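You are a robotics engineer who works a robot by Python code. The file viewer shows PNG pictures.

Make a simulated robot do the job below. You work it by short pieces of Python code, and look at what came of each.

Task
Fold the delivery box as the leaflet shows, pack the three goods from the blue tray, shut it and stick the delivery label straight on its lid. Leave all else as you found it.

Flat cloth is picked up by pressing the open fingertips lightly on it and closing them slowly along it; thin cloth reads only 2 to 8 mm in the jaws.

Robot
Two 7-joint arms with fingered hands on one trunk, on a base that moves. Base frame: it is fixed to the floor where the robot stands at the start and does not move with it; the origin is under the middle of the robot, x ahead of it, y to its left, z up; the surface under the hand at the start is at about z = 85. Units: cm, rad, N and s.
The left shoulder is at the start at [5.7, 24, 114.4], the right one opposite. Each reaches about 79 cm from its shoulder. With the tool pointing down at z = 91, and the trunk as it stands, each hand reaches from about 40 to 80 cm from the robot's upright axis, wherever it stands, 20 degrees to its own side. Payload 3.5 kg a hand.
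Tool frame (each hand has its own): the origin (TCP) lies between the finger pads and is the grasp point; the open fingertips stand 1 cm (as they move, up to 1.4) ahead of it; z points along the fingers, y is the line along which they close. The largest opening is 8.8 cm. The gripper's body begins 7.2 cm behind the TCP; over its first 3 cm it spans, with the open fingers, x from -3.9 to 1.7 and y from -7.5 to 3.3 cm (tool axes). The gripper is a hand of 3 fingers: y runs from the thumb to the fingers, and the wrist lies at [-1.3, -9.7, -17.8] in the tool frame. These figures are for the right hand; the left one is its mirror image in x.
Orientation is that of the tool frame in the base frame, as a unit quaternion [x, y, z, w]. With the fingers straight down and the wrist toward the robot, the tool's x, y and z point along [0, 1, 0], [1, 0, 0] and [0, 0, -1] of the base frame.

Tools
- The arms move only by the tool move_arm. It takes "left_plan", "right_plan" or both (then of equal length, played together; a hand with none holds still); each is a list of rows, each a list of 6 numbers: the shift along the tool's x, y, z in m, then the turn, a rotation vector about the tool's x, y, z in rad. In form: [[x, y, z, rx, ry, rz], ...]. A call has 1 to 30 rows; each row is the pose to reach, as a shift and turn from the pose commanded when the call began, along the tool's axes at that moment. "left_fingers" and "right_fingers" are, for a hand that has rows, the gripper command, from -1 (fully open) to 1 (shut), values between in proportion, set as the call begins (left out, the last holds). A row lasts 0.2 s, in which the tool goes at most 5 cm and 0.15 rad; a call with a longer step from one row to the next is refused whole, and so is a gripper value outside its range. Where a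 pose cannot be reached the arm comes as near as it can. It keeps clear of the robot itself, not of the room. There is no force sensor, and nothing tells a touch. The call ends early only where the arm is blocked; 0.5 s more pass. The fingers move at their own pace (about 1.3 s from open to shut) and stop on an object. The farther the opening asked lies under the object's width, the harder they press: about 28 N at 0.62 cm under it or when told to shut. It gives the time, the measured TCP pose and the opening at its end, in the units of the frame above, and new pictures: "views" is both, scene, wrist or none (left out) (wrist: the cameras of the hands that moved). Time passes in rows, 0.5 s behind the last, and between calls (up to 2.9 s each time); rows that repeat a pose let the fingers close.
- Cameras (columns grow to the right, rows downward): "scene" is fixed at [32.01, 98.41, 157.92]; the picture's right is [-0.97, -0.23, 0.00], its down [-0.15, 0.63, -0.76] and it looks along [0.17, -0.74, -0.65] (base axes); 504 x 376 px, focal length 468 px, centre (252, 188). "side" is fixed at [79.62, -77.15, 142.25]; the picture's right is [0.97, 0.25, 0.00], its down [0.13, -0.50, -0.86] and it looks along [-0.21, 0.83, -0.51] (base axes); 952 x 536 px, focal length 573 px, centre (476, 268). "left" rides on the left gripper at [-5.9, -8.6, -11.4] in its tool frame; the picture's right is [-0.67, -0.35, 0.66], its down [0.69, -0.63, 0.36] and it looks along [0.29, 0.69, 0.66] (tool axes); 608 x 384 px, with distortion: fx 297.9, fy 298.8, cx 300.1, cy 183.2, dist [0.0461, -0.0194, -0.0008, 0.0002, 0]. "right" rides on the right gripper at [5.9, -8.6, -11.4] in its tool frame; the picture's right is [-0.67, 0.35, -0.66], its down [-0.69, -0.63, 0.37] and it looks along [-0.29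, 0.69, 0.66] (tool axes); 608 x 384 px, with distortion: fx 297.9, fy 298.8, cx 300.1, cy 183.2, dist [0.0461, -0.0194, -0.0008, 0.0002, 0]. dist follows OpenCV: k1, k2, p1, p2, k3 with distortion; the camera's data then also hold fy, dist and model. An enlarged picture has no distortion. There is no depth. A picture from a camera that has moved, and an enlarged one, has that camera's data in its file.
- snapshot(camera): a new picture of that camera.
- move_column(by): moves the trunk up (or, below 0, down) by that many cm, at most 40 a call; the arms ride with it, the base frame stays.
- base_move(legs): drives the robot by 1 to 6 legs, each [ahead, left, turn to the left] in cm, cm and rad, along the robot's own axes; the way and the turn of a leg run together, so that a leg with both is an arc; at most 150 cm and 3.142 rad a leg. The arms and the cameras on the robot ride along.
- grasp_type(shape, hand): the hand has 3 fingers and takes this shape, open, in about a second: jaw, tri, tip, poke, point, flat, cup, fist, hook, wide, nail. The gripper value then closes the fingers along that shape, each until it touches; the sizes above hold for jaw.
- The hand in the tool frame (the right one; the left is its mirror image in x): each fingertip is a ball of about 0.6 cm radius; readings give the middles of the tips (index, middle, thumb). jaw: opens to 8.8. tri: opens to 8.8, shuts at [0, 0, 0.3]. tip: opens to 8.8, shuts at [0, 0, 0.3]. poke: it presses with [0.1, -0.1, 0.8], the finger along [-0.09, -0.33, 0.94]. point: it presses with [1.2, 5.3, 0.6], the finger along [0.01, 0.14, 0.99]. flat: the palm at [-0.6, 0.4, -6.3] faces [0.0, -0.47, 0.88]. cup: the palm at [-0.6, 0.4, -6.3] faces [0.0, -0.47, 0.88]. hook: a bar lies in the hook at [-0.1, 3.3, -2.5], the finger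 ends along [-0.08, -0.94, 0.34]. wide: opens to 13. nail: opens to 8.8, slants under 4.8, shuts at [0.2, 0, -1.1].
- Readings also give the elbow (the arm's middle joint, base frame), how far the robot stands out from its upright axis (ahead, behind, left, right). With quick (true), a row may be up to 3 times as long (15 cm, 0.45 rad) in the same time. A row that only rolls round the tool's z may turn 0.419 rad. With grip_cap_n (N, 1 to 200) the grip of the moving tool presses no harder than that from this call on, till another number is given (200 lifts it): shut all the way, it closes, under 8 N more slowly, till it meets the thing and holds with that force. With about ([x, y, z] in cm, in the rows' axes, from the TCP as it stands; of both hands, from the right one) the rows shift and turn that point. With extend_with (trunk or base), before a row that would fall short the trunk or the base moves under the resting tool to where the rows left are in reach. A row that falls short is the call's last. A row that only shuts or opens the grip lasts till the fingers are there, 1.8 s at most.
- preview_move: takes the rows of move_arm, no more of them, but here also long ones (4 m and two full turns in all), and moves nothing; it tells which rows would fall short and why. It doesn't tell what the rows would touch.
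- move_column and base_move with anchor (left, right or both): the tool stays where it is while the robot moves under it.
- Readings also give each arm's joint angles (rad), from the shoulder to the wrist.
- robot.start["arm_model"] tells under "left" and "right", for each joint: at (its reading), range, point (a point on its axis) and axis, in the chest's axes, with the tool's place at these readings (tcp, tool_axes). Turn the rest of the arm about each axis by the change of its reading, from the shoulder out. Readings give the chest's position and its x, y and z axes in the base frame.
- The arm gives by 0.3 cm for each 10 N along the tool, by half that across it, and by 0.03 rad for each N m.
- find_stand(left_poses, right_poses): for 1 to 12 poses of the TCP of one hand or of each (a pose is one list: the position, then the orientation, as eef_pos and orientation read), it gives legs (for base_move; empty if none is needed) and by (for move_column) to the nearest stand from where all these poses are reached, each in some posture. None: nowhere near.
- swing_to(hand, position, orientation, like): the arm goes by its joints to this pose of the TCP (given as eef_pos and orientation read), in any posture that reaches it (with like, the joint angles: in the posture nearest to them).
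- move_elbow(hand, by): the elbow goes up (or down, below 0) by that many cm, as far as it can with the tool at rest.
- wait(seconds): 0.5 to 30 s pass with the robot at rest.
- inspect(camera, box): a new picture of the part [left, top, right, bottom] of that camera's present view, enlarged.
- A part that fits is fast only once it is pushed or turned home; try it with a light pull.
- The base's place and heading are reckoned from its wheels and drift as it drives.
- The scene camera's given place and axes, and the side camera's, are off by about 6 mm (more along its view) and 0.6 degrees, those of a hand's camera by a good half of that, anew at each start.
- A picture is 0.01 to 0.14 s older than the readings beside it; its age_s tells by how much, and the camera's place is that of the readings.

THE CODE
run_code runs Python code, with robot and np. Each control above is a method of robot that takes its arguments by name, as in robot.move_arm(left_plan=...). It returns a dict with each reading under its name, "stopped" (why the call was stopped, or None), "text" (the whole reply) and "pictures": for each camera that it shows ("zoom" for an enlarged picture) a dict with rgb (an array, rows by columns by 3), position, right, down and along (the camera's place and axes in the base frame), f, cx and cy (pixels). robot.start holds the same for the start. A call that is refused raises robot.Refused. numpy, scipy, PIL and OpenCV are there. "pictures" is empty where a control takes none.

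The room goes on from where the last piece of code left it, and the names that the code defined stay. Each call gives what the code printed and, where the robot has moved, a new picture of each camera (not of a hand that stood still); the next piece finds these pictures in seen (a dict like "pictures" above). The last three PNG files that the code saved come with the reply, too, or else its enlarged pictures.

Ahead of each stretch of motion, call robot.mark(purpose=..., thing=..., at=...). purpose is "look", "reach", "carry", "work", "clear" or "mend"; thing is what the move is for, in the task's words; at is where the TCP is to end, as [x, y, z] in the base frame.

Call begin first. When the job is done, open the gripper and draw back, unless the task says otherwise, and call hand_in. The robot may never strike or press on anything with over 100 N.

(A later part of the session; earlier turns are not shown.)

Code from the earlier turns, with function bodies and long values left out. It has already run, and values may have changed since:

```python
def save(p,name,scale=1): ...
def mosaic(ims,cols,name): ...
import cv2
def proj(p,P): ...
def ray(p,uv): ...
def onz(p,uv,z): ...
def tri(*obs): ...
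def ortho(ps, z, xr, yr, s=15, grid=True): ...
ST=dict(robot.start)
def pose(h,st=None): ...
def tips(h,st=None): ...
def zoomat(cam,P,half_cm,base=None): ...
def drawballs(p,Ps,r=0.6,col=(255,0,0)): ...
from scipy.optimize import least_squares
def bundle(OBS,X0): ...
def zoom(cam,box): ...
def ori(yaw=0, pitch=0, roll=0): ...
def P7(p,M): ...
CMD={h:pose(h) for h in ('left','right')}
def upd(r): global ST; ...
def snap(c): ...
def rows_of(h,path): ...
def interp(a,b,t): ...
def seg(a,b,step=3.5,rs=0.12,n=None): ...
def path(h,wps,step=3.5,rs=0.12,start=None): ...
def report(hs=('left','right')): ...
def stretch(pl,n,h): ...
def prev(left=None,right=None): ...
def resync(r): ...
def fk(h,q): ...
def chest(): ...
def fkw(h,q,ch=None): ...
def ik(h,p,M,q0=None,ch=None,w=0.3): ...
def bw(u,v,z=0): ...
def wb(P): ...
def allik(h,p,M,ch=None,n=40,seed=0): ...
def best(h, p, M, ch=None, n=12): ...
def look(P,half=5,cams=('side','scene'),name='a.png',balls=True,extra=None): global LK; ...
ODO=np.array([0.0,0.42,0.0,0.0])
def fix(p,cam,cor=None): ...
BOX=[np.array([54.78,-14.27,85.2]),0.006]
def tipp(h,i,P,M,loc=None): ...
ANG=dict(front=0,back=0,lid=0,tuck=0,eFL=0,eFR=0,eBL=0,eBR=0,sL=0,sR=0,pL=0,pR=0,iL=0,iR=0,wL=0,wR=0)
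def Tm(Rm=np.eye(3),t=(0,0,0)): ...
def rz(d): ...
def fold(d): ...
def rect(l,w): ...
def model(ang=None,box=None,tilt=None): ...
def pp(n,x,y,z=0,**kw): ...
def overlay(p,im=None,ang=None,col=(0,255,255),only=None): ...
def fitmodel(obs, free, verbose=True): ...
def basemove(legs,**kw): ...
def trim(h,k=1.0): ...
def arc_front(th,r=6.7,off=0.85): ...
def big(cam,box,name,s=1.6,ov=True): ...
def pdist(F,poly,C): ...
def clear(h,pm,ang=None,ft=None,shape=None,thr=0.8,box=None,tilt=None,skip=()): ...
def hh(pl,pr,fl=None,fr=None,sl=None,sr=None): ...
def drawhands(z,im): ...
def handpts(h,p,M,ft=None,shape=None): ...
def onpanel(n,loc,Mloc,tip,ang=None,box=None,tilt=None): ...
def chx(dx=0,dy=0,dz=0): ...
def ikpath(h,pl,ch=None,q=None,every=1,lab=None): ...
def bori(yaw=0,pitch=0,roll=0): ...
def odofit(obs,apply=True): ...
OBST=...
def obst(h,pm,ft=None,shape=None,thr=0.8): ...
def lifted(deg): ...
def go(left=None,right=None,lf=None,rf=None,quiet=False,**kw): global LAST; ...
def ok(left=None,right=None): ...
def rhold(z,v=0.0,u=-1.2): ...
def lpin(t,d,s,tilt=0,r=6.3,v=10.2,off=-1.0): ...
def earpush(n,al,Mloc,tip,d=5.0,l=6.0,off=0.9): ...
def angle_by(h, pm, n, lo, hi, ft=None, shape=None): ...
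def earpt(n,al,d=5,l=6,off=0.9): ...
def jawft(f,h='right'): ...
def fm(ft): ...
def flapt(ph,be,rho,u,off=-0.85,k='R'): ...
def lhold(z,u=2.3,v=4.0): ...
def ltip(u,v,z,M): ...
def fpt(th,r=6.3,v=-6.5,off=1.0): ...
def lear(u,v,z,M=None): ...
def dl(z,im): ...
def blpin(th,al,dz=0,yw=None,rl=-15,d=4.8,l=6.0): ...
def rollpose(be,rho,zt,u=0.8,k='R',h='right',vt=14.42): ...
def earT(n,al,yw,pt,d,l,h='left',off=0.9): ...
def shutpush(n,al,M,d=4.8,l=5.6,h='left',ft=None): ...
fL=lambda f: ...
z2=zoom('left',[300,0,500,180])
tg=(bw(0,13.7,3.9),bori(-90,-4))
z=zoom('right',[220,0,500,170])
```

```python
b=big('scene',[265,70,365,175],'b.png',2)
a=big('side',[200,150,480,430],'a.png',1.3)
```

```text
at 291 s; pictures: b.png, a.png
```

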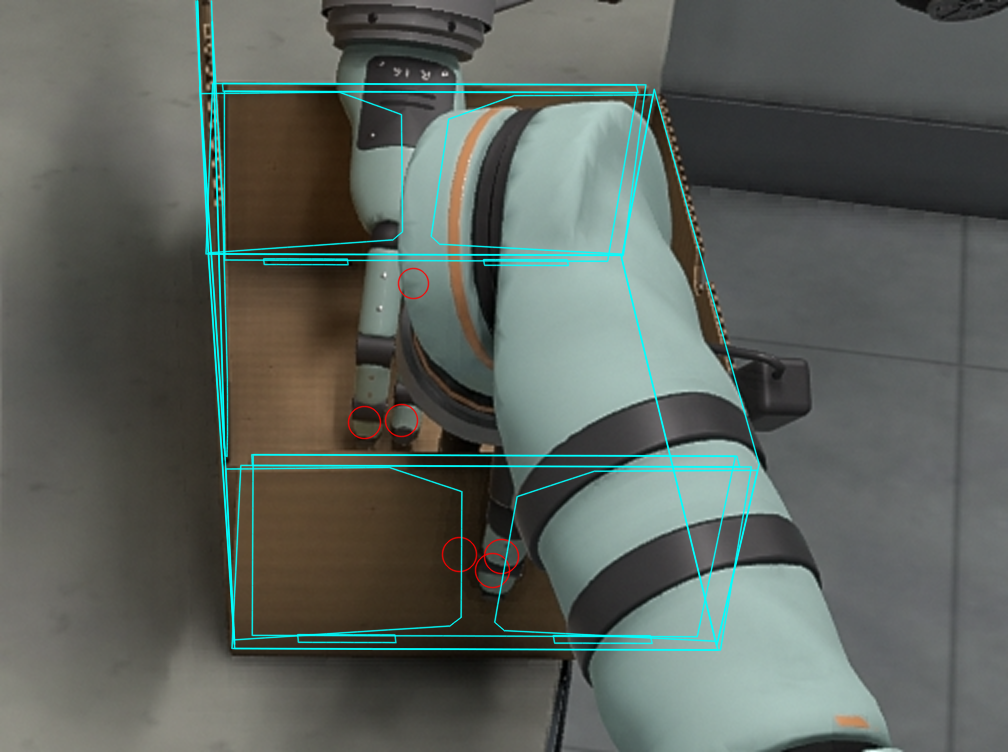

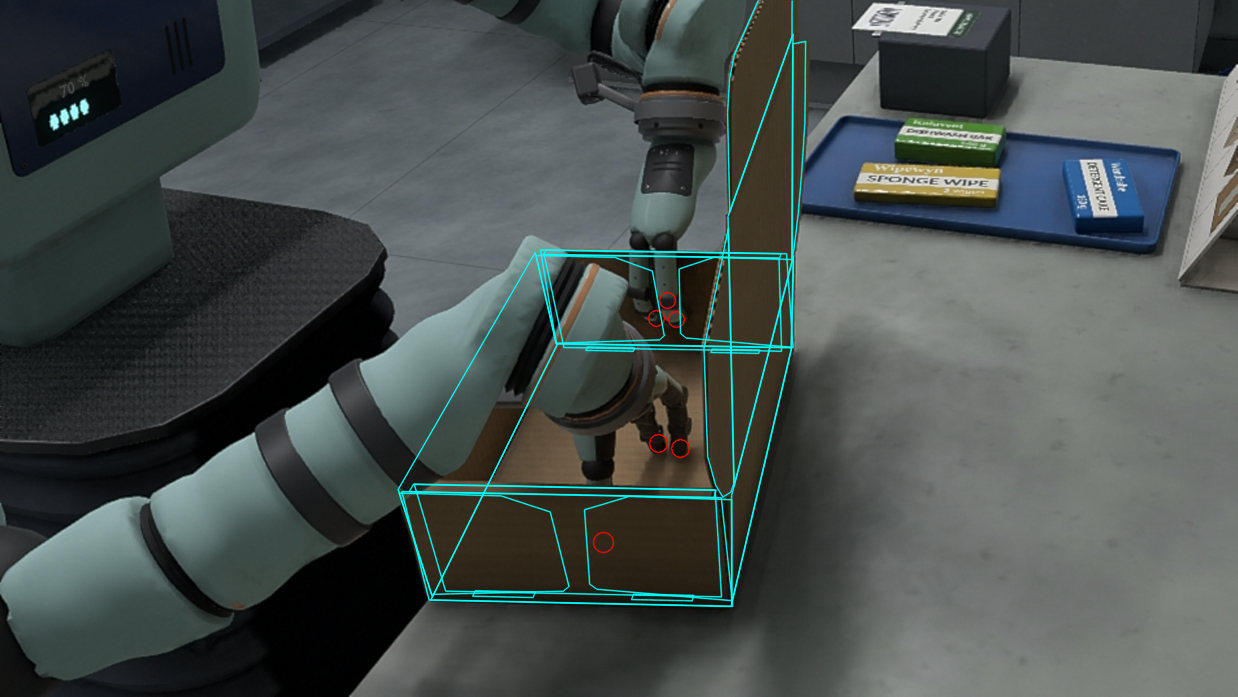

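```python
report()
print(BOX, ANG)
```

```text
left at [37.76  2.95 88.75] err [-0.05  0.05 -0.35] rot [ 0.005 -0.004  0.006] w 1.37 q [0.737, 0.757, -0.557, 2.065, 1.731, -1.702, 0.243] elb [21.17, 33.08, 97.84]
   tips [[37.4, 1.35, 88.36], [38.87, 1.56, 88.37], [37.56, 2.99, 88.92]]
right at [ 43.27 -14.55  86.37] err [-0.05  0.47  1.02] rot [ 0.043 -0.007  0.004] w 8.19 q [0.803, 0.496, -0.476, 1.672, 1.838, -1.841, -0.206] elb [23.75, -41.3, 94.93]
   tips [[42.5, -9.71, 86.17], [43.92, -9.57, 85.97], [43.54, -19.6, 86.28]]
[array([ 40.918, -10.442,  85.2  ]), np.float64(0.22879835578092675)] {'front': 87, 'back': 85.5, 'lid': 1, 'tuck': 0, 'eFL': 90, 'eFR': 90, 'eBL': 90, 'eBR': 90, 'sL': 90, 'sR': 90, 'pL': 90, 'pR': 90, 'iL': 90, 'iR': 90, 'wL': 0, 'wR': 0}
at 291 s; pictures: none, as the robot has not moved
```

```python
s=snap('scene'); d=snap('side')
save(cv2.resize(s['rgb'],None,fx=2,fy=2,interpolation=cv2.INTER_CUBIC),'a.png'); save(d['rgb'],'b.png')
print(OBST)
```

```text
{'tray': ([37.3, 25.2, 84], [71.5, 46, 86.6]), 'yellow': ([42.8, 29, 84], [56.5, 37.5, 87.6]), 'blue': ([60.5, 28, 84], [70, 40, 88.3]), 'green': ([44.5, 38, 84], [55, 44.5, 88.5]), 'leaflet': ([72, 20.5, 84], [95, 66, 120]), 'printer': ([39.5, 49, 84], [52, 62, 94])}
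at 293 s; pictures: a.png, b.png
```

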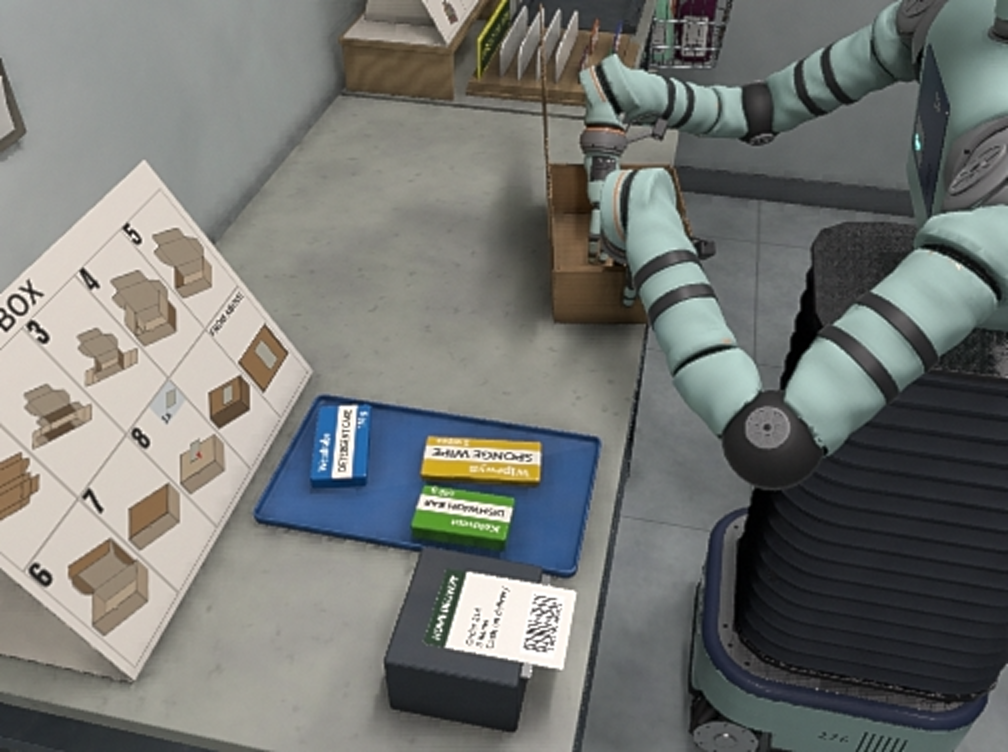

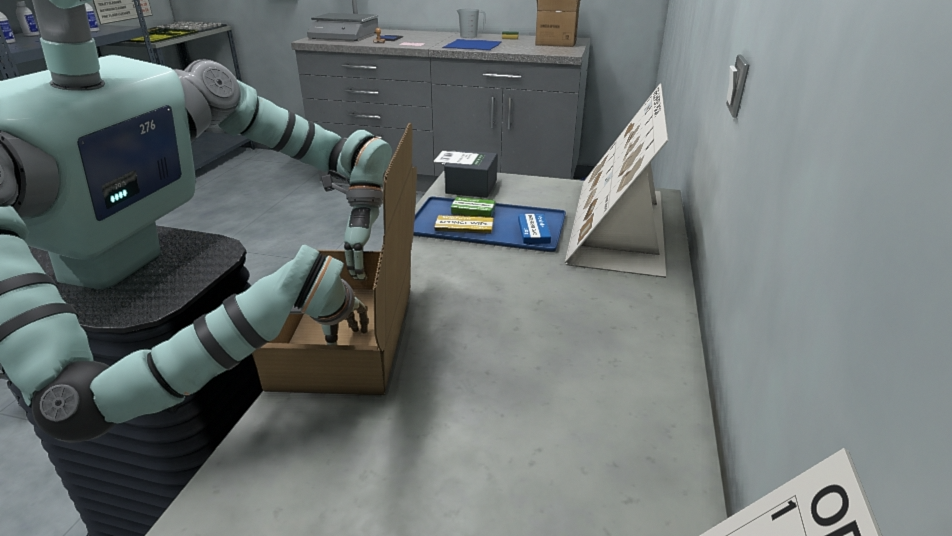

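```python
pr=path('right',[(bw(1.3,-5,2),bori(80,-3),2.0),(bw(1.0,-5,11),bori(80,-3)),(bw(-2,-20,16),bori(60,10))])
for pm in pr: print(np.round(wb(pm[0]),1),clear('right',pm,ft=jawft(-1),thr=1.0), hh(CMD['left'],pm,jawft(1,'left'),jawft(-1)))
print(ok(right=pr))
tgt=(np.array([45.5,12.7,89.05]),ori(-90,-4))
pl=path('left',[(tgt[0],tgt[1],1.6),(tgt[0]-[0,0,0.35],tgt[1])])
print(len(pl),ok(left=pl))
```

```text
[ 1.3 -5.   2. ] tip0-base 0.9, tip1-base 0.9 f1/f0 8.5
[ 1.2 -5.   5. ]  f1/f0 8.7
[ 1.1 -5.   8. ]  f1/f0 9.0
[ 1. -5. 11.]  f1/tip0 9.6
[ 0.4 -8.  12. ]  f1/tip0 12.8
[ -0.2 -11.   13. ]  f1/tip0 16.1
[ -0.8 -14.   14. ]  f1/tip0 19.4
[ -1.4 -17.   15. ]  f1/tip0 22.7
[ -2. -20.  16.]  f0/tip0 26.0
every row is in reach
right fingertips at the last pose, as now bent (base frame): [[44.3, -25.6, 101.9], [45.7, -25.9, 101.8], [41.9, -35.1, 100.2]]
True
every row is in reach
left fingertips at the last pose, as now bent (base frame): [[44.8, 11.2, 88.4], [46.3, 11.1, 88.3], [45.2, 12.8, 88.9]]
9 True
at 295 s; pictures: scene, side
```

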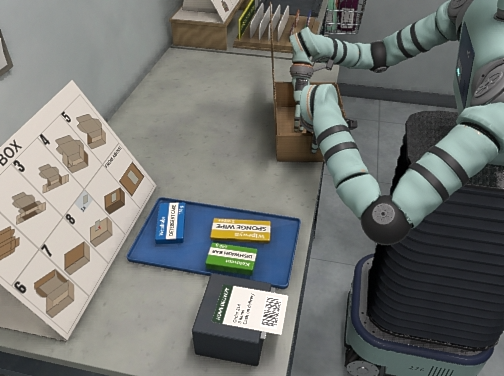

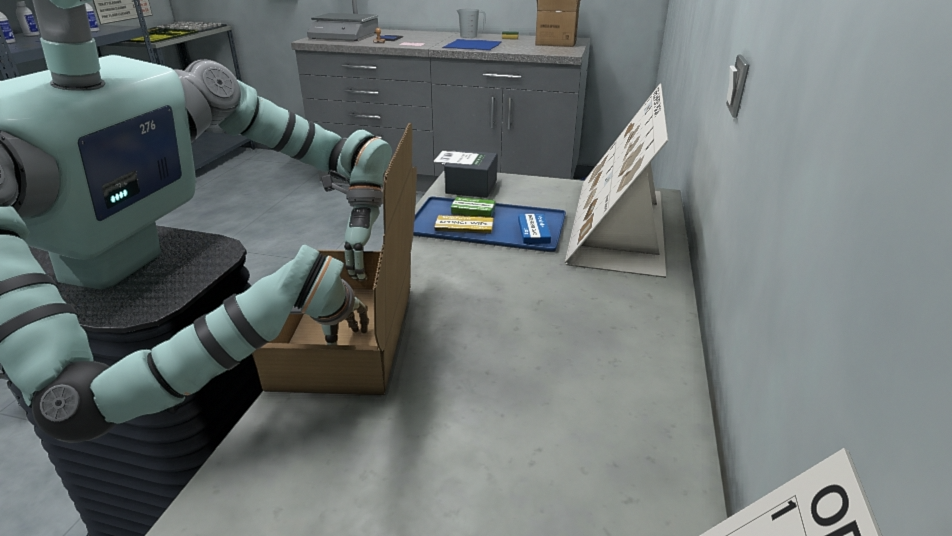

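```python
robot.mark(purpose='clear',thing='delivery box',at=list(pr[-1][0]))
go(right=pr)
robot.mark(purpose='carry',thing='delivery box',at=list(pl[-1][0]))
go(left=pl)
```

```text
NOTE ["right joints allow a turn about the tool's z of: [2.094, -0.873]"]
right at [ 43.32 -30.54 101.35] err [-0.19 -0.17  0.15] rot [ 0.005 -0.005 -0.004] w 8.13 q [0.696, 0.948, -0.058, 1.874, 2.236, -1.815, 0.01] elb [18.81, -53.44, 101.9]
   tips [[44.27, -25.78, 102.08], [45.65, -26.04, 101.93], [41.85, -35.27, 100.3]]
NOTE ["left joints allow a turn about the tool's z of: [1.571, -2.094]"]
left at [45.51 12.64 88.85] err [ 0.01 -0.06  0.15] rot [ 0.002 -0.004 -0.   ] w 1.15 q [0.801, 0.833, -0.433, 1.642, 2.082, -1.841, -0.328] elb [22.35, 34.78, 100.25]
   tips [[45.23, 11.24, 88.42], [46.35, 11.28, 88.45], [45.35, 12.83, 88.85]]
at 300 s; pictures: scene, right, left, side
```

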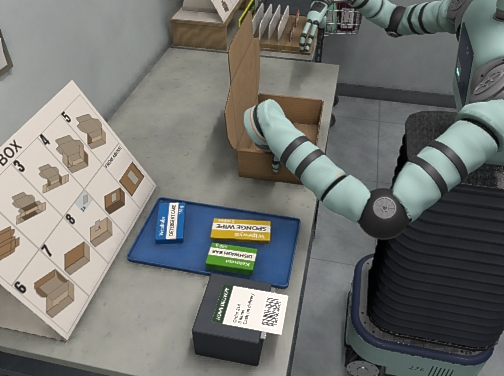

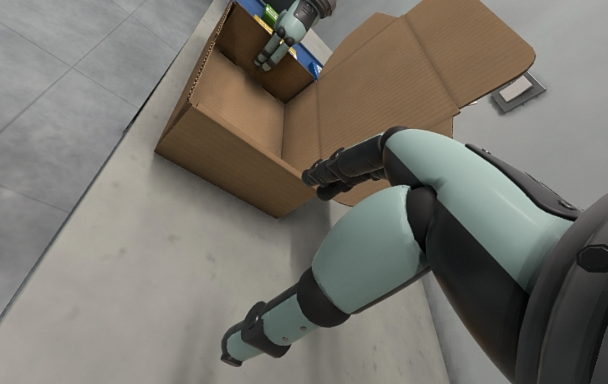

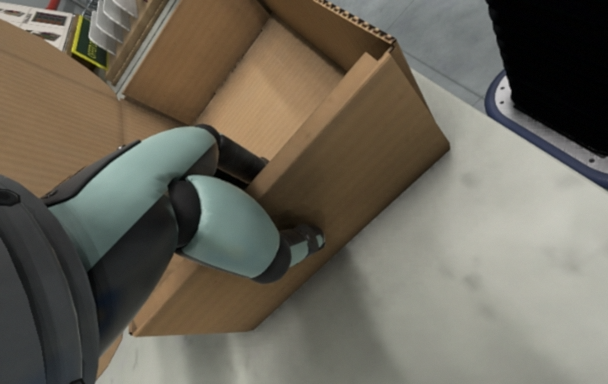

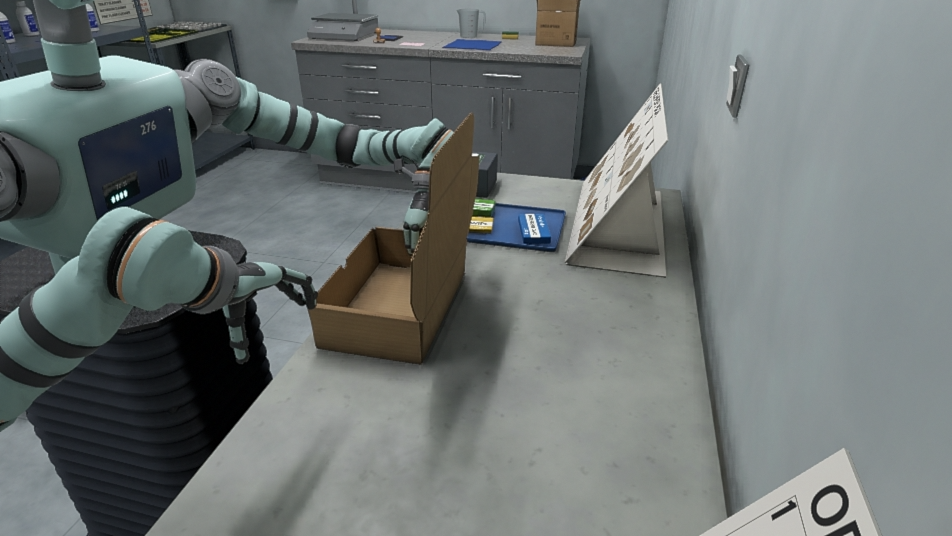

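```python
BOX[0]=np.array([45.5,-1.0,85.2]); BOX[1]=0.0
qa=big('side',[280,100,520,380],'a.png',1.2)
qb=big('scene',[200,10,350,200],'b.png',1.3)
print(qa['rgb'].shape,qb['rgb'].shape)
```

```text
(643, 1142, 3) (489, 655, 3)
at 303 s; pictures: a.png, b.png
```

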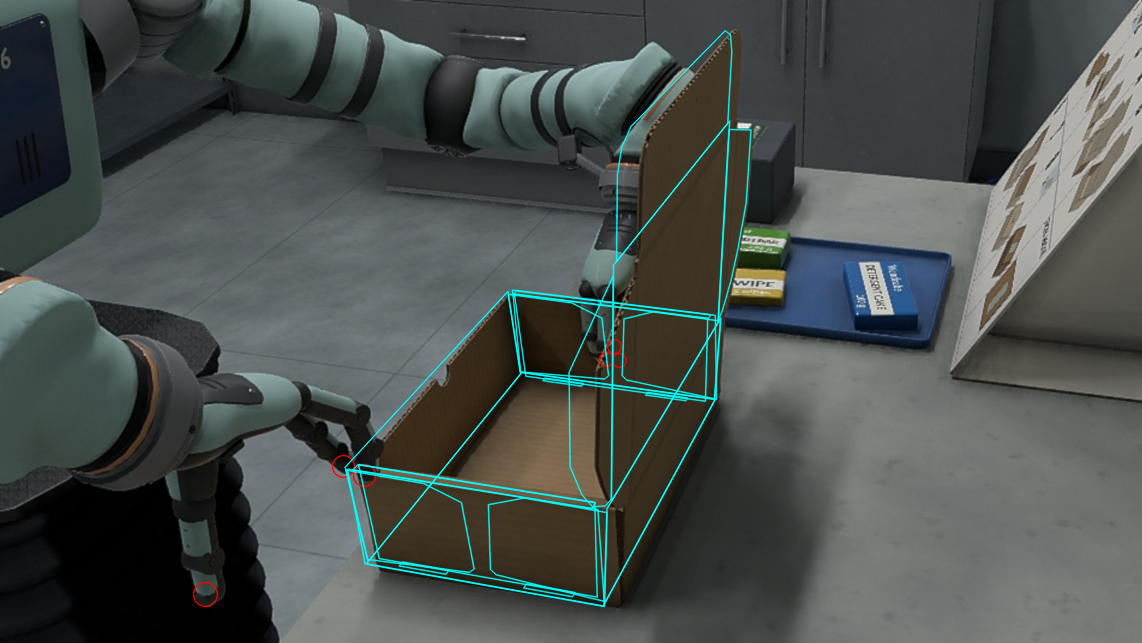

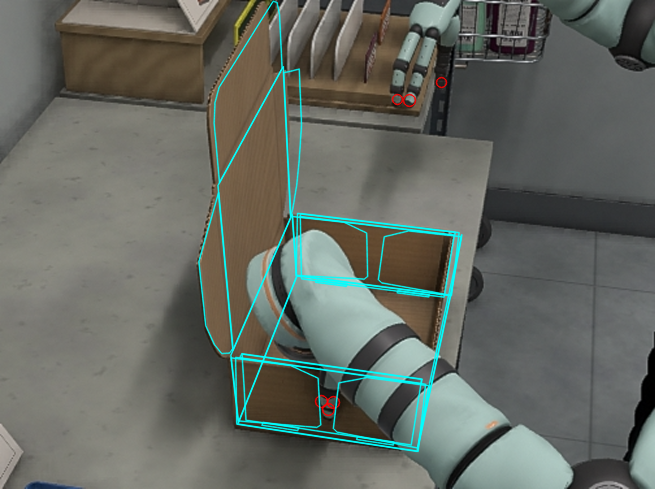

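```python
p0,M0_=CMD['left']
pl=[(p0,M0_)]+path('left',[(p0+[0,0.3,3],ori(-90,-4),1.5),(p0+[0.3,0.8,9.5],ori(-90,0))])
print(ok(left=pl))
robot.mark(purpose='clear',thing='delivery box',at=list(pl[-1][0]))
go(left=pl[:1],lf=-0.3,quiet=True); print(ST['left_width'])
go(left=pl[1:],lf=-1)
```

```text
every row is in reach
left fingertips at the last pose, as now bent (base frame): [[45.3, 12.0, 98.0], [46.7, 12.0, 98.0], [45.7, 13.6, 98.3]]
True
NOTE ["left joints allow a turn about the tool's z of: [3.665, -2.094]"]
5.81
NOTE ["left joints allow a turn about the tool's z of: [0.698, -2.443]"]
left at [45.72 13.31 98.29] err [-0.08 -0.19  0.09] rot [ 0.002  0.    -0.004] w 8.2 q [0.946, 0.948, -0.401, 1.653, 2.337, -1.922, -0.215] elb [23.55, 36.34, 105.27]
   tips [[45.17, 8.53, 98.08], [46.76, 8.29, 97.9], [45.75, 18.36, 98.18]]
at 309 s; pictures: scene, left, side
```

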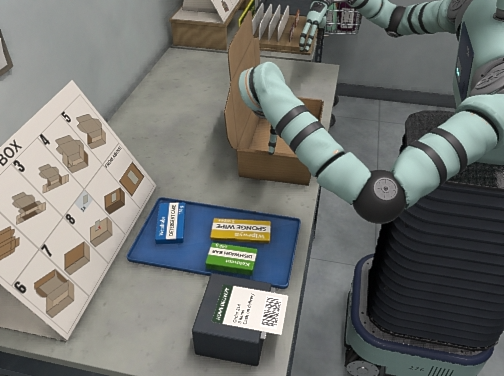

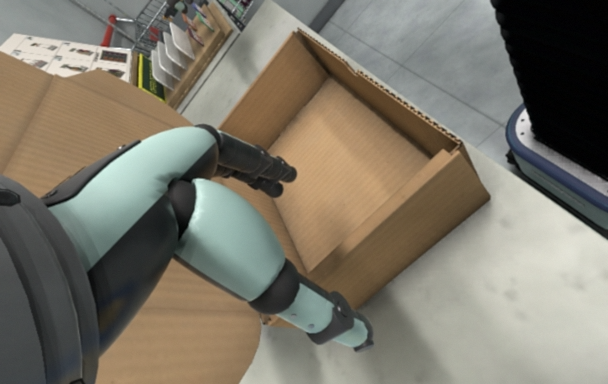

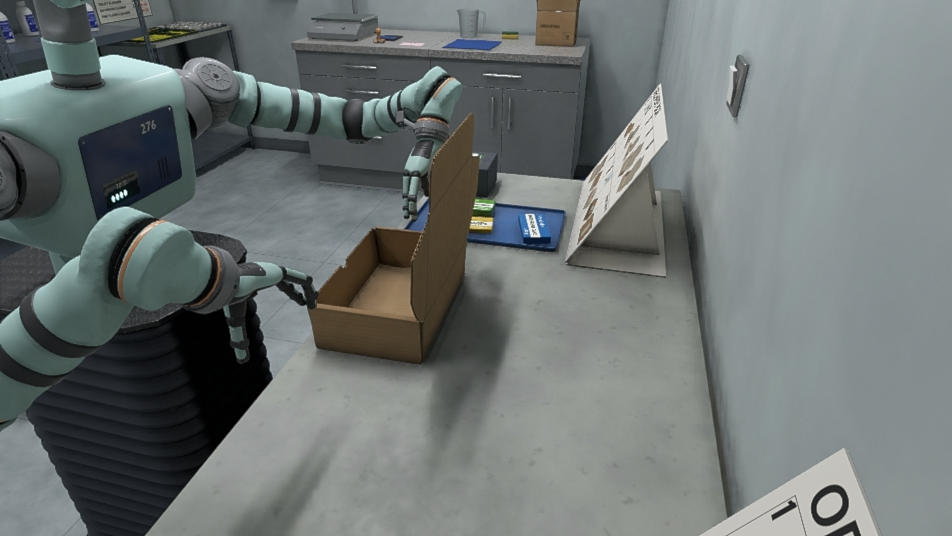

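```python
qa=big('side',[355,215,445,300],'a.png',1.2,ov=False)
qb=big('scene',[150,190,300,290],'b.png',2.2,ov=False)
qc=big('left',[250,20,520,330],'c.png',1.8,ov=False)
```

```text
at 313 s; pictures: a.png, b.png, c.png
```

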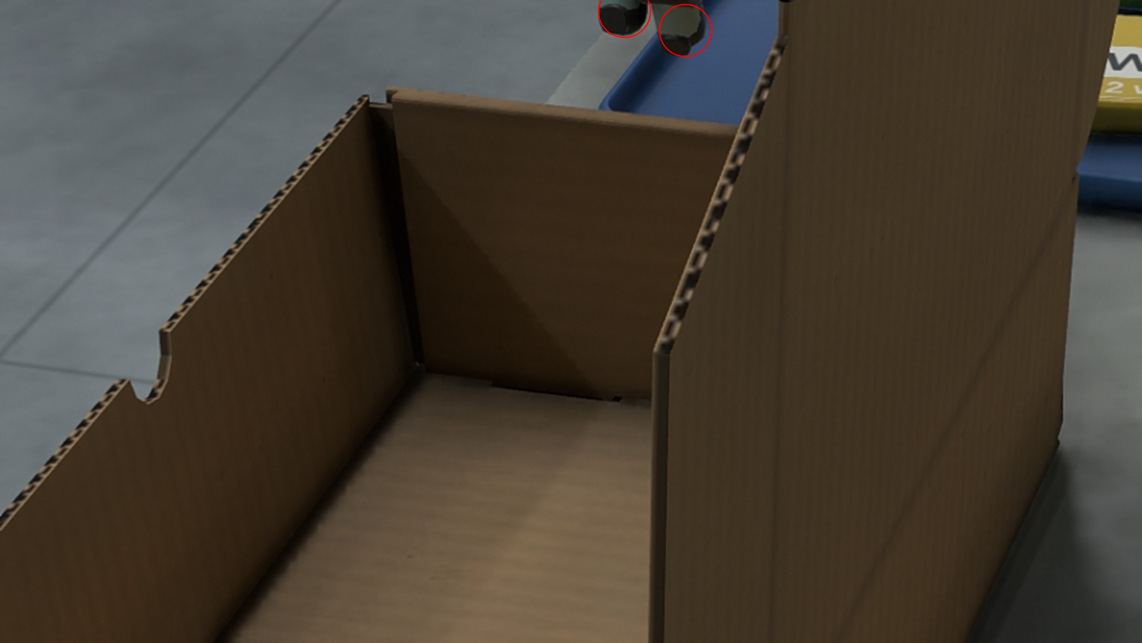

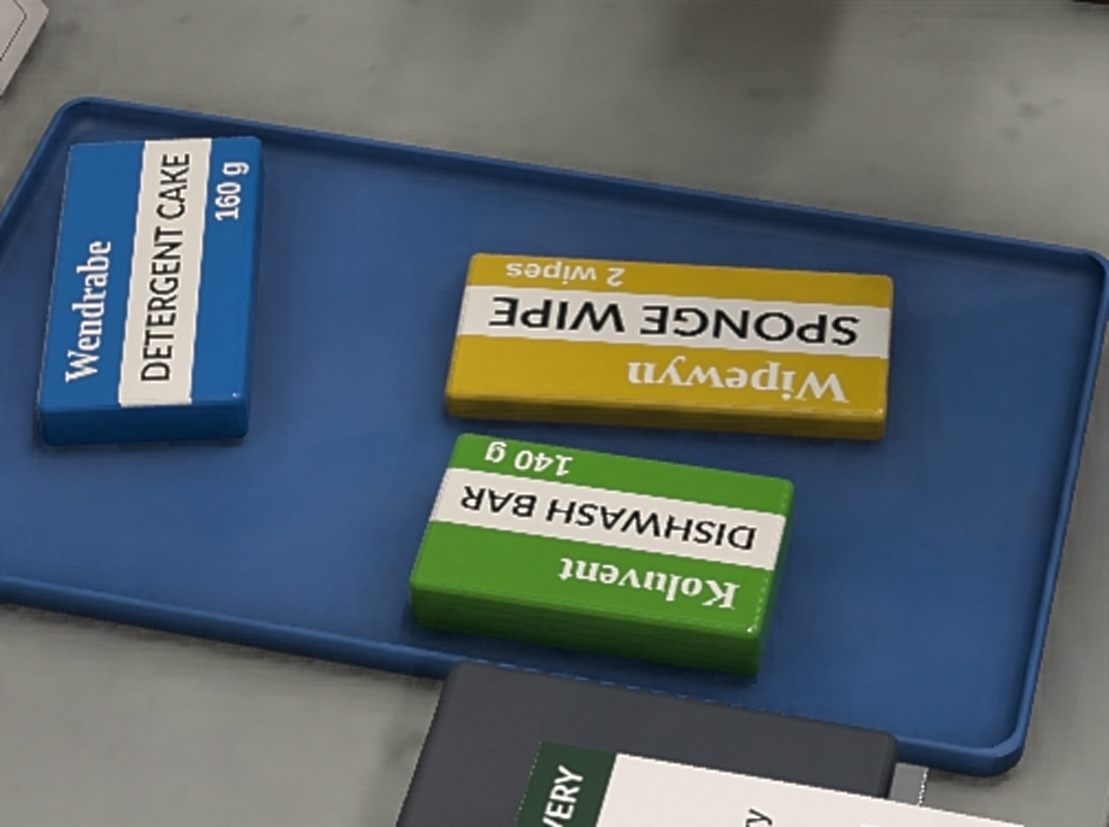

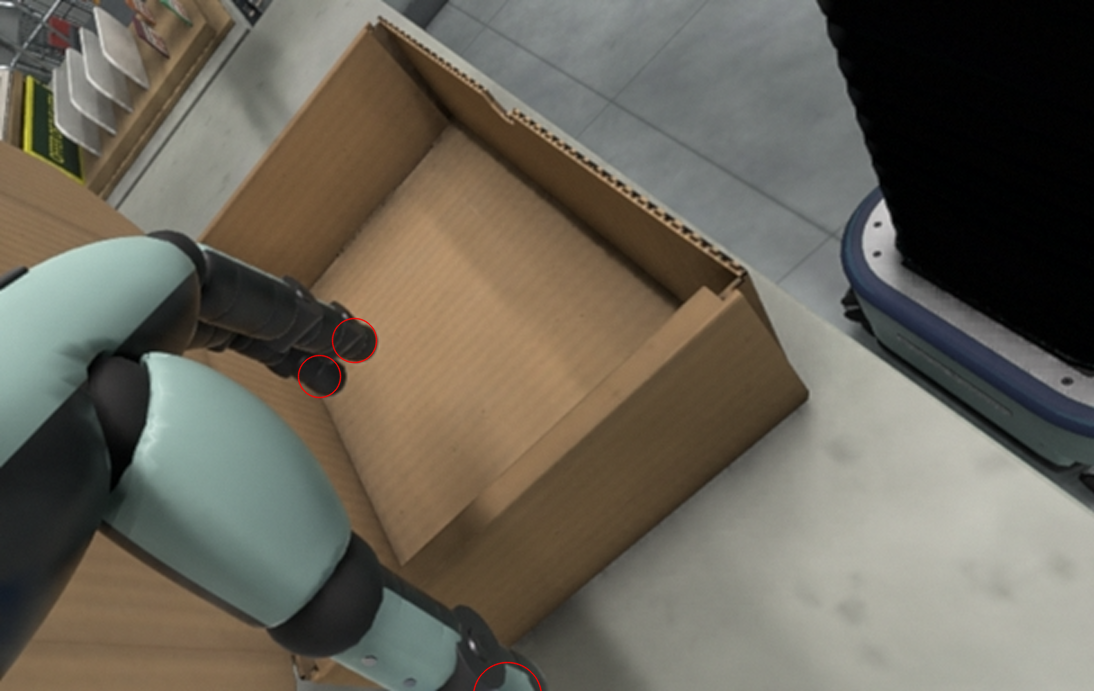

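```python
qd=big('side',[460,180,580,260],'a.png',1.2,ov=False)
def gcorn(g,sx,sy,top):
    x,y,a,L,W,H=g; c,s=np.cos(a),np.sin(a)
    return np.array([x+c*sx*L/2-s*sy*W/2,y+s*sx*L/2+c*sy*W/2,ZT+H*top])
ZT=85.25
def fitg(obs,g0):
    def f(g):
        res=[]
        for p,uv,(sx,sy,t) in obs:
            P=gcorn(g,sx,sy,t); d=(P-p['position'])@p['along']; res+=list((proj(p,P[None])[0]-uv)*d/p['f'])
        return np.array(res)
    s=least_squares(f,g0); print(np.round(s.x,2),'deg',round(np.degrees(s.x[2]),1),'res',np.round(np.abs(s.fun).max(),2)); return s.x
G={}
G['yellow']=fitg([(qb,(470,252),(1,-1,1)),(qb,(894,274),(-1,-1,1)),(qb,(886,414),(-1,1,1)),(qb,(445,393),(1,1,1)),(qb,(884,440),(-1,1,0)),(qb,(446,415),(1,1,0))],[49,32,0.1,12,5.5,2])
G['green']=fitg([(qb,(458,432),(1,-1,1)),(qb,(796,480),(-1,-1,1)),(qb,(762,636),(-1,1,1)),(qb,(410,586),(1,1,1)),(qb,(757,678),(-1,1,0)),(qb,(412,625),(1,1,0))],[49,40,0,9.5,5.5,2.5])
G['blue']=fitg([(qb,(70,143),(-1,-1,1)),(qb,(262,136),(-1,1,1)),(qb,(249,397),(1,1,1)),(qb,(37,407),(1,-1,1)),(qb,(247,437),(1,1,0)),(qb,(43,446),(1,-1,0))],[64,33,1.8,11,5.5,2.5])
def drawg(p,im):
    im=im.copy()
    for k,g in G.items():
        for t in (0,1):
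            P=np.array([gcorn(g,a,b,t) for a,b in((1,1),(1,-1),(-1,-1),(-1,1))]); uv=proj(p,P)
            cv2.polylines(im,[np.round(uv).astype(np.int32)],True,(255,0,255),1)
    return im
save(drawg(qd,qd['rgb']),'a.png')
```

```text
[49.14 31.43  0.16 12.55  5.65  1.  ] deg 9.2 res 0.03
[48.93 39.76  0.05  9.5   5.56  1.68] deg 2.8 res 0.07
[64.42 32.9   1.86 10.89  5.82  1.61] deg 106.8 res 0.11
at 315 s; pictures: a.png
```

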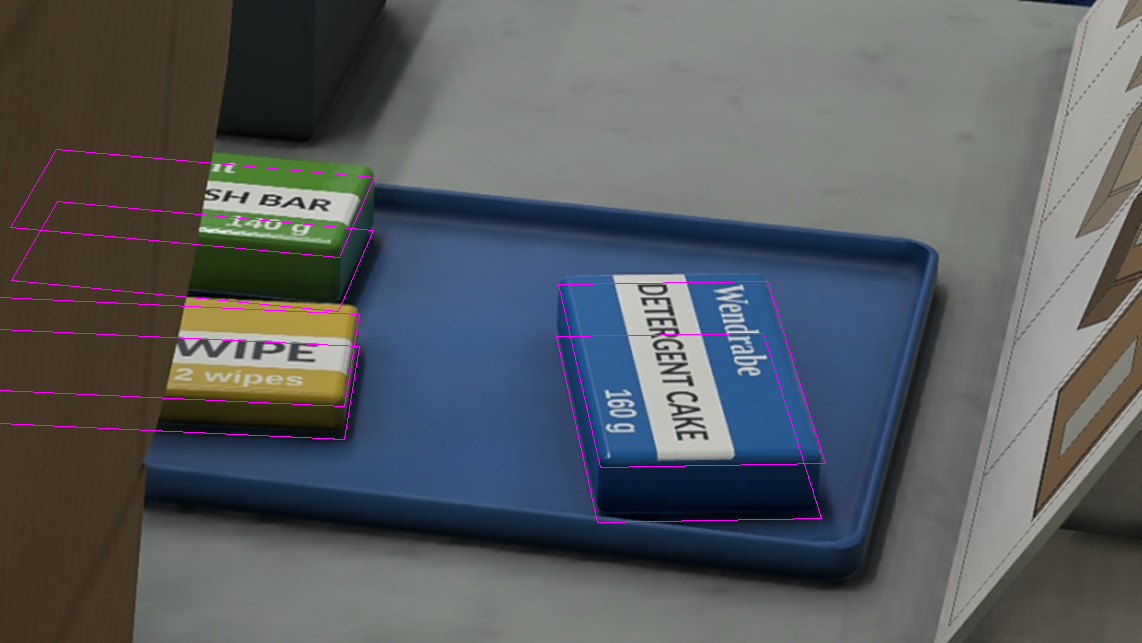

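```python
OB={'yellow':[(qb,(470,252),(1,-1,1)),(qb,(894,274),(-1,-1,1)),(qb,(886,414),(-1,1,1)),(qb,(445,393),(1,1,1)),(qb,(884,440),(-1,1,0)),(qb,(446,415),(1,1,0)),(qd,(358,305),(1,1,1)),(qd,(344,396),(1,-1,1)),(qd,(343,430),(1,-1,0))],
'green':[(qb,(458,432),(1,-1,1)),(qb,(796,480),(-1,-1,1)),(qb,(762,636),(-1,1,1)),(qb,(410,586),(1,1,1)),(qb,(757,678),(-1,1,0)),(qb,(412,625),(1,1,0)),(qd,(375,168),(1,1,1)),(qd,(340,247),(1,-1,1)),(qd,(339,301),(1,-1,0))],
'blue':[(qb,(70,143),(-1,-1,1)),(qb,(262,136),(-1,1,1)),(qb,(249,397),(1,1,1)),(qb,(37,407),(1,-1,1)),(qb,(247,437),(1,1,0)),(qb,(43,446),(1,-1,0)),(qd,(558,276),(1,1,1)),(qd,(768,275),(1,-1,1)),(qd,(821,459),(-1,-1,1)),(qd,(600,462),(-1,1,1)),(qd,(600,515),(-1,1,0)),(qd,(818,513),(-1,-1,0))]}
for ZT in (85.25,85.35,85.45,85.55):
    print(ZT)
    for k in OB: G[k]=fitg(OB[k],G[k])
qe=big('scene',[180,265,305,372],'a.png',2.2,ov=False)
qf=big('right',[200,0,360,110],'b.png',1.5,ov=False)
```

```text
85.25
[49.1  31.59  0.16 12.51  5.5   1.18] deg 9.3 res 0.14
[48.9  39.92  0.05  9.5   5.41  1.88] deg 2.9 res 0.18
[64.38 33.01  1.86 10.8   5.78  1.72] deg 106.7 res 0.14
85.35
[49.1  31.6   0.16 12.51  5.57  1.09] deg 9.3 res 0.06
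[48.89 39.93  0.05  9.5   5.46  1.79] deg 2.9 res 0.1
[64.38 33.    1.86 10.88  5.78  1.62] deg 106.7 res 0.14
85.45
[49.09 31.61  0.16 12.51  5.64  0.99] deg 9.2 res 0.03
[48.89 39.94  0.05  9.5   5.52  1.69] deg 2.9 res 0.07
[64.37 33.    1.86 10.96  5.78  1.52] deg 106.7 res 0.13
85.55
[49.09 31.62  0.16 12.51  5.7   0.89] deg 9.2 res 0.09
[48.89 39.95  0.05  9.5   5.58  1.59] deg 2.8 res 0.07
[64.37 32.99  1.86 11.05  5.78  1.42] deg 106.7 res 0.13
at 318 s; pictures: a.png, b.png
```

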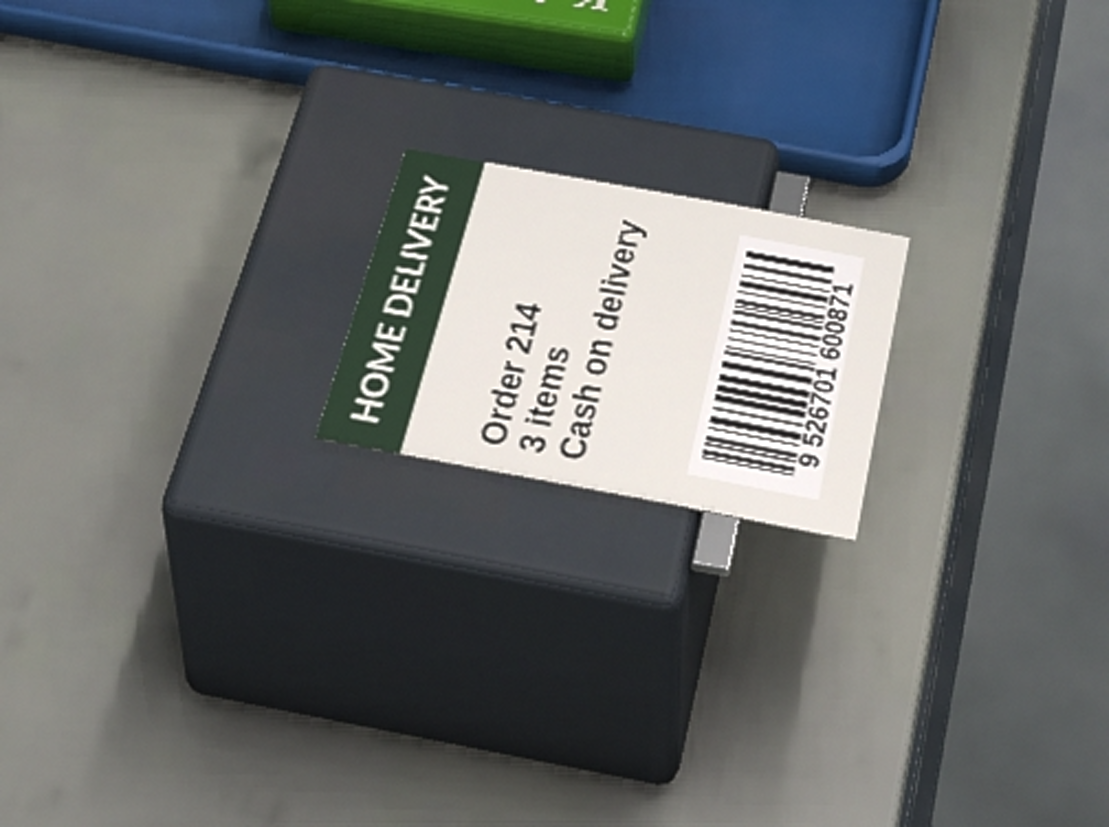

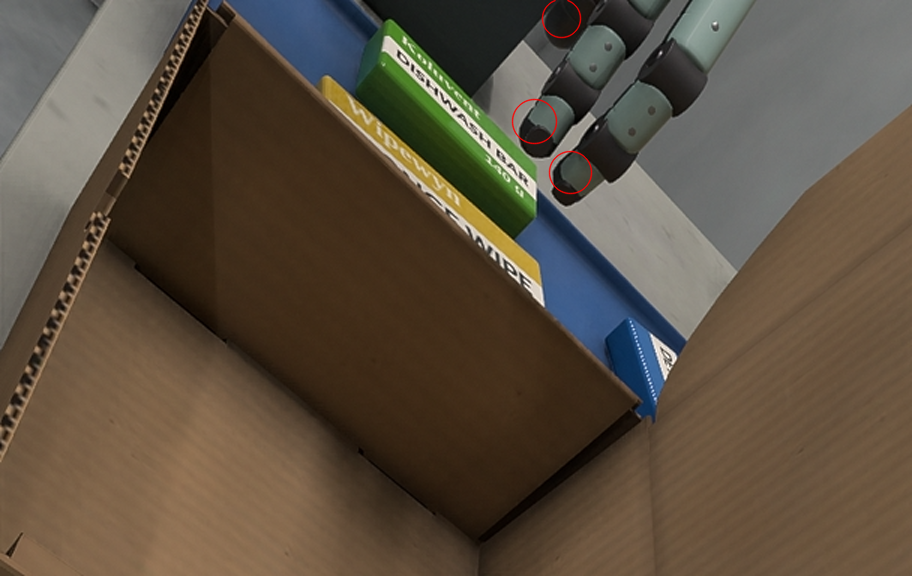

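```python
ZT=85.43
for k in OB: G[k]=fitg(OB[k],G[k])
zt=ZT; ZT=84.95
PRN=fitg([(qe,(312,63),(1,-1,1)),(qe,(780,141),(-1,-1,1)),(qe,(686,608),(-1,1,1)),(qe,(161,507),(1,1,1)),(qe,(187,694),(1,1,0)),(qe,(679,787),(-1,1,0))],[46,55,0,12,12,8])
ZT=zt
for z in (91.5,92,92.5,93):
    P=np.array([onz(qe,uv,z) for uv in [(405,150),(910,237),(856,540),(317,437)]]); print(z,np.round(P[:,:2],2).tolist(),np.round([np.linalg.norm(P[i]-P[(i+1)%4]) for i in range(4)],2))
qa=big('side',[280,100,520,380],'a.png',1.6,ov=False)
qg=big('scene',[215,80,345,195],'b.png',2.2,ov=False)
```

```text
[49.09 31.61  0.16 12.51  5.62  1.01] deg 9.2 res 0.04
[48.89 39.94  0.05  9.5   5.51  1.71] deg 2.9 res 0.07
[64.37 33.    1.86 10.95  5.78  1.54] deg 106.7 res 0.14
[44.51 54.66  0.03 11.   11.85  7.28] deg 1.7 res 0.05
91.5 [[47.6, 50.24], [35.97, 49.96], [35.77, 57.7], [47.37, 57.91]] [11.63  7.75 11.59  7.68]
92 [[47.47, 50.6], [35.94, 50.32], [35.74, 58.01], [47.25, 58.22]] [11.54  7.69 11.51  7.62]
92.5 [[47.35, 50.97], [35.9, 50.69], [35.71, 58.32], [47.12, 58.53]] [11.45  7.63 11.42  7.56]
93 [[47.23, 51.33], [35.87, 51.06], [35.67, 58.63], [47.0, 58.83]] [11.37  7.57 11.33  7.5 ]
at 321 s; pictures: a.png, b.png
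```

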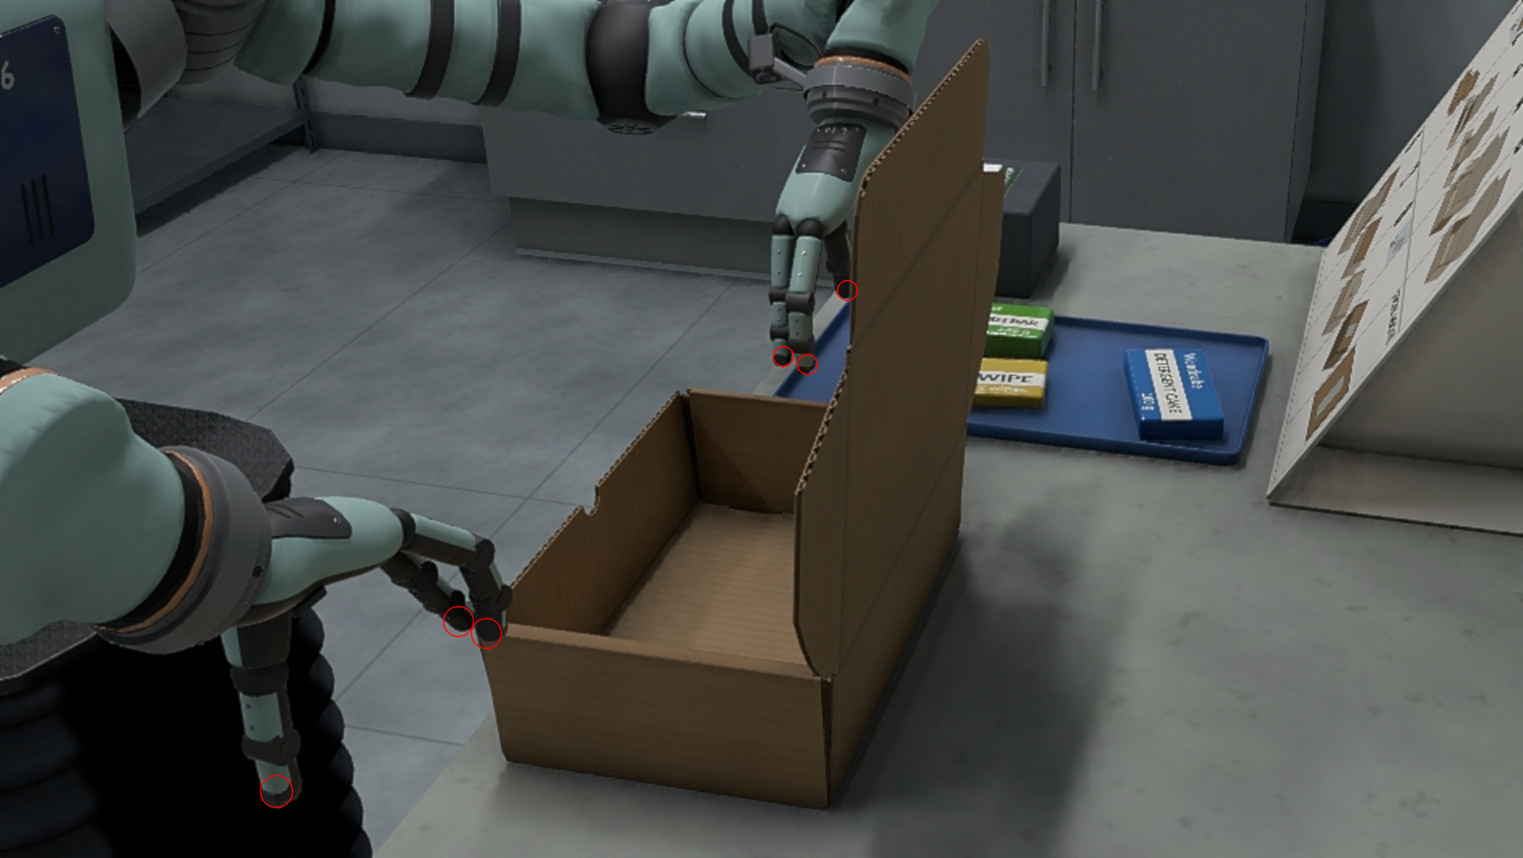

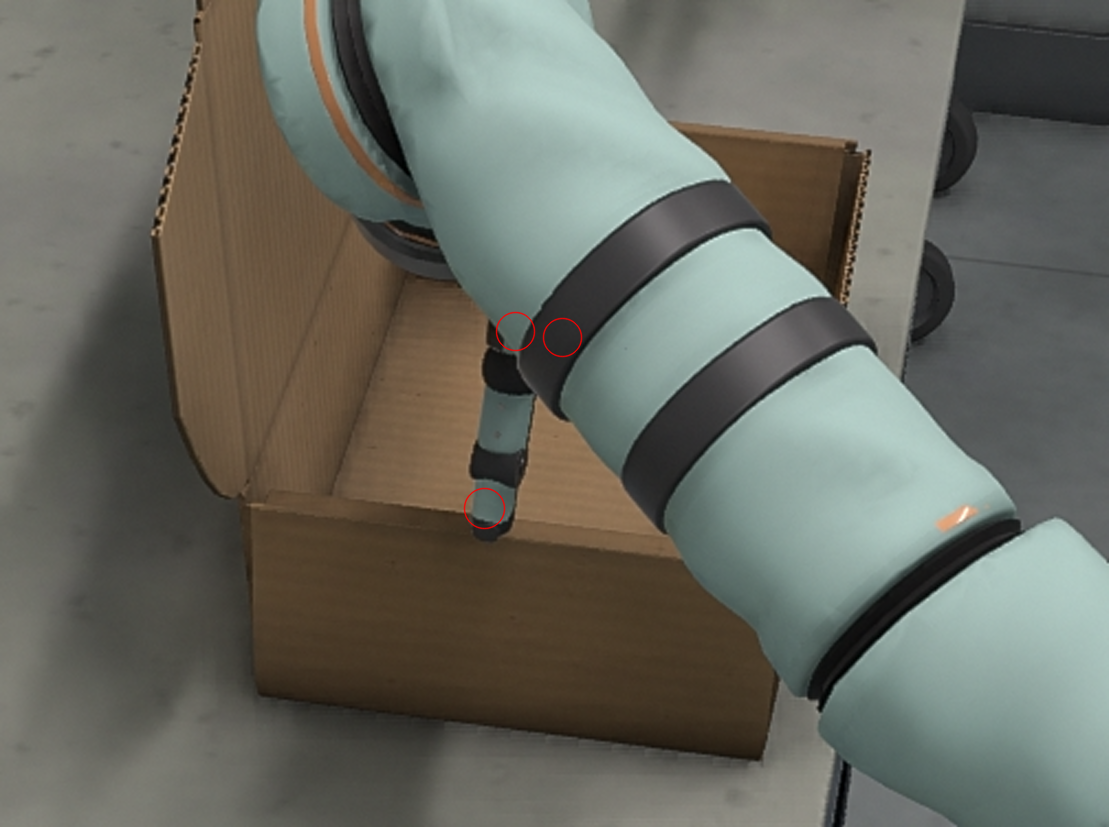

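```python
fitmodel([(qa,(506,760),'base',(-8.75,-13.8,-0.25)),(qa,(828,808),'base',(8.75,-13.8,-0.25)),(qa,(958,535),'base',(8.75,13.8,-0.25)),(qg,(259,694),'base',(8.75,13.8,-0.25)),(qg,(763,760),'base',(-8.75,13.8,-0.25)),(qa,(684,392),'front',(7.85,-13.3)),(qg,(866,152),'front',(7.85,13.3)),(qa,(799,492),'wR',(7,13.6)),(qg,(157,233),'wL',(7,-13.6))],['xy','yaw','front','lid'])
OBST['printer']=([38.2,48.4,84],[50.3,60.9,92.3]); OBST['label']=([35.6,50.4,92.2],[47.5,58.6,92.5])
for k in('yellow','green','blue'): OBST.pop(k,None)
OBST.pop('tray')
def fw(w): return 1-2*w/8.8
for v in (-7.6,-7.2,0,6,6.5,7,7.5):
    for w in (5.6,6.6):
        print(v,w,clear('left',(bw(0.5,v,0.95),bori(-90)),ft=jawft(fw(w),'left'),thr=0.9,skip=('base',)))
g=G['green']; pm=(np.array([g[0],g[1],ZT+1.1]),ori(-90+np.degrees(g[2]))); print(obst('left',pm,jawft(-1,'left'),thr=6))
g=G['blue']; pm=(np.array([g[0],g[1],ZT+1.1]),ori(-90+np.degrees(g[2]))); print(obst('left',pm,jawft(-1,'left'),thr=8))
print(ST['left_fingertips'], ODO)
```

```text
BOX [array([46.113, -0.823, 85.2  ]), np.float64(0.03346615369934991)] tilt [0 0] {'front': 88.1, 'lid': 0.6} res [-0.15  0.16  0.02  0.26  0.16 -0.26 -0.12  0.2   0.1   0.2  -0.17 -0.11 -0.14 -0.18 -0.16  0.12 -0.14  0.11]
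-7.6 5.6 f0-eFR 0.4, f0-eBR 0.7, f1-eBR 0.3, f0-sR 0.5, f1-sR 0.5, f0-iR -0.4, f1-iR -0.4
-7.6 6.6 f0-eFR 0.3, f0-eBR 0.5, f1-eBR 0.1, f0-sR 0.3, f1-sR 0.4, f0-iR -0.6, tip0-iR 0.6, f1-iR -0.5, tip1-iR 0.6
-7.2 5.6 f0-eFR 0.8, f1-eBR 0.7, f0-iR 0.0, f1-iR 0.0
-7.2 6.6 f0-eFR 0.6, f0-eBR 0.8, f1-eBR 0.5, f0-sR 0.7, f1-sR 0.8, f0-iR -0.2, f1-iR -0.1
0 5.6 
0 6.6 
6 5.6 
6 6.6 
6.5 5.6 
6.5 6.6 
7 5.6 
7 6.6 
7.5 5.6 th-iL 0.6
7.5 6.6 th-pL 0.9, th-iL 0.5, tip2-iL 0.7
tip2-printer 3.4 cam-label 4.4
f0-leaflet 1.8
[[-0.53, 4.78, 0.2], [1.06, 5.02, 0.38], [0.01, -5.05, 0.12]] [-0.034  0.478  0.     0.006]
at 321 s; pictures: none, as the robot has not moved
```

```python
print(ST['robot x, y, heading'])
robot.mark(purpose='reach',thing='sponge wipe',at=[48.3,21,98.3])
r=basemove([[2.6,7.7,0]])
trim('left'); trim('right')
look(tips('left').mean(0),half=9,name='a.png')
look(tips('right').mean(0),half=9,name='b.png')
```

```text
[-3.65, -7.66, -0.002]
None [-1.36   0.12   0.002]
left at [48.31 20.79 98.32] err [ 0.31 -0.69  0.12] rot [ 0.002  0.    -0.01 ] w 8.2 q [0.946, 0.948, -0.401, 1.653, 2.337, -1.922, -0.215] elb [26.05, 43.82, 105.72]
   tips [[47.75, 16.01, 98.11], [49.34, 15.76, 97.93], [48.35, 25.84, 98.21]]
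right at [ 45.83 -23.01 101.44] err [-0.06 -0.6   0.24] rot [-0.001 -0.004 -0.008] w 8.13 q [0.696, 0.948, -0.061, 1.874, 2.236, -1.817, 0.009] elb [21.4, -46.45, 101.79]
   tips [[46.78, -18.25, 102.14], [48.16, -18.5, 101.99], [44.36, -27.74, 100.42]]
at 324 s; pictures: scene, right, left, side, a.png, b.png
```

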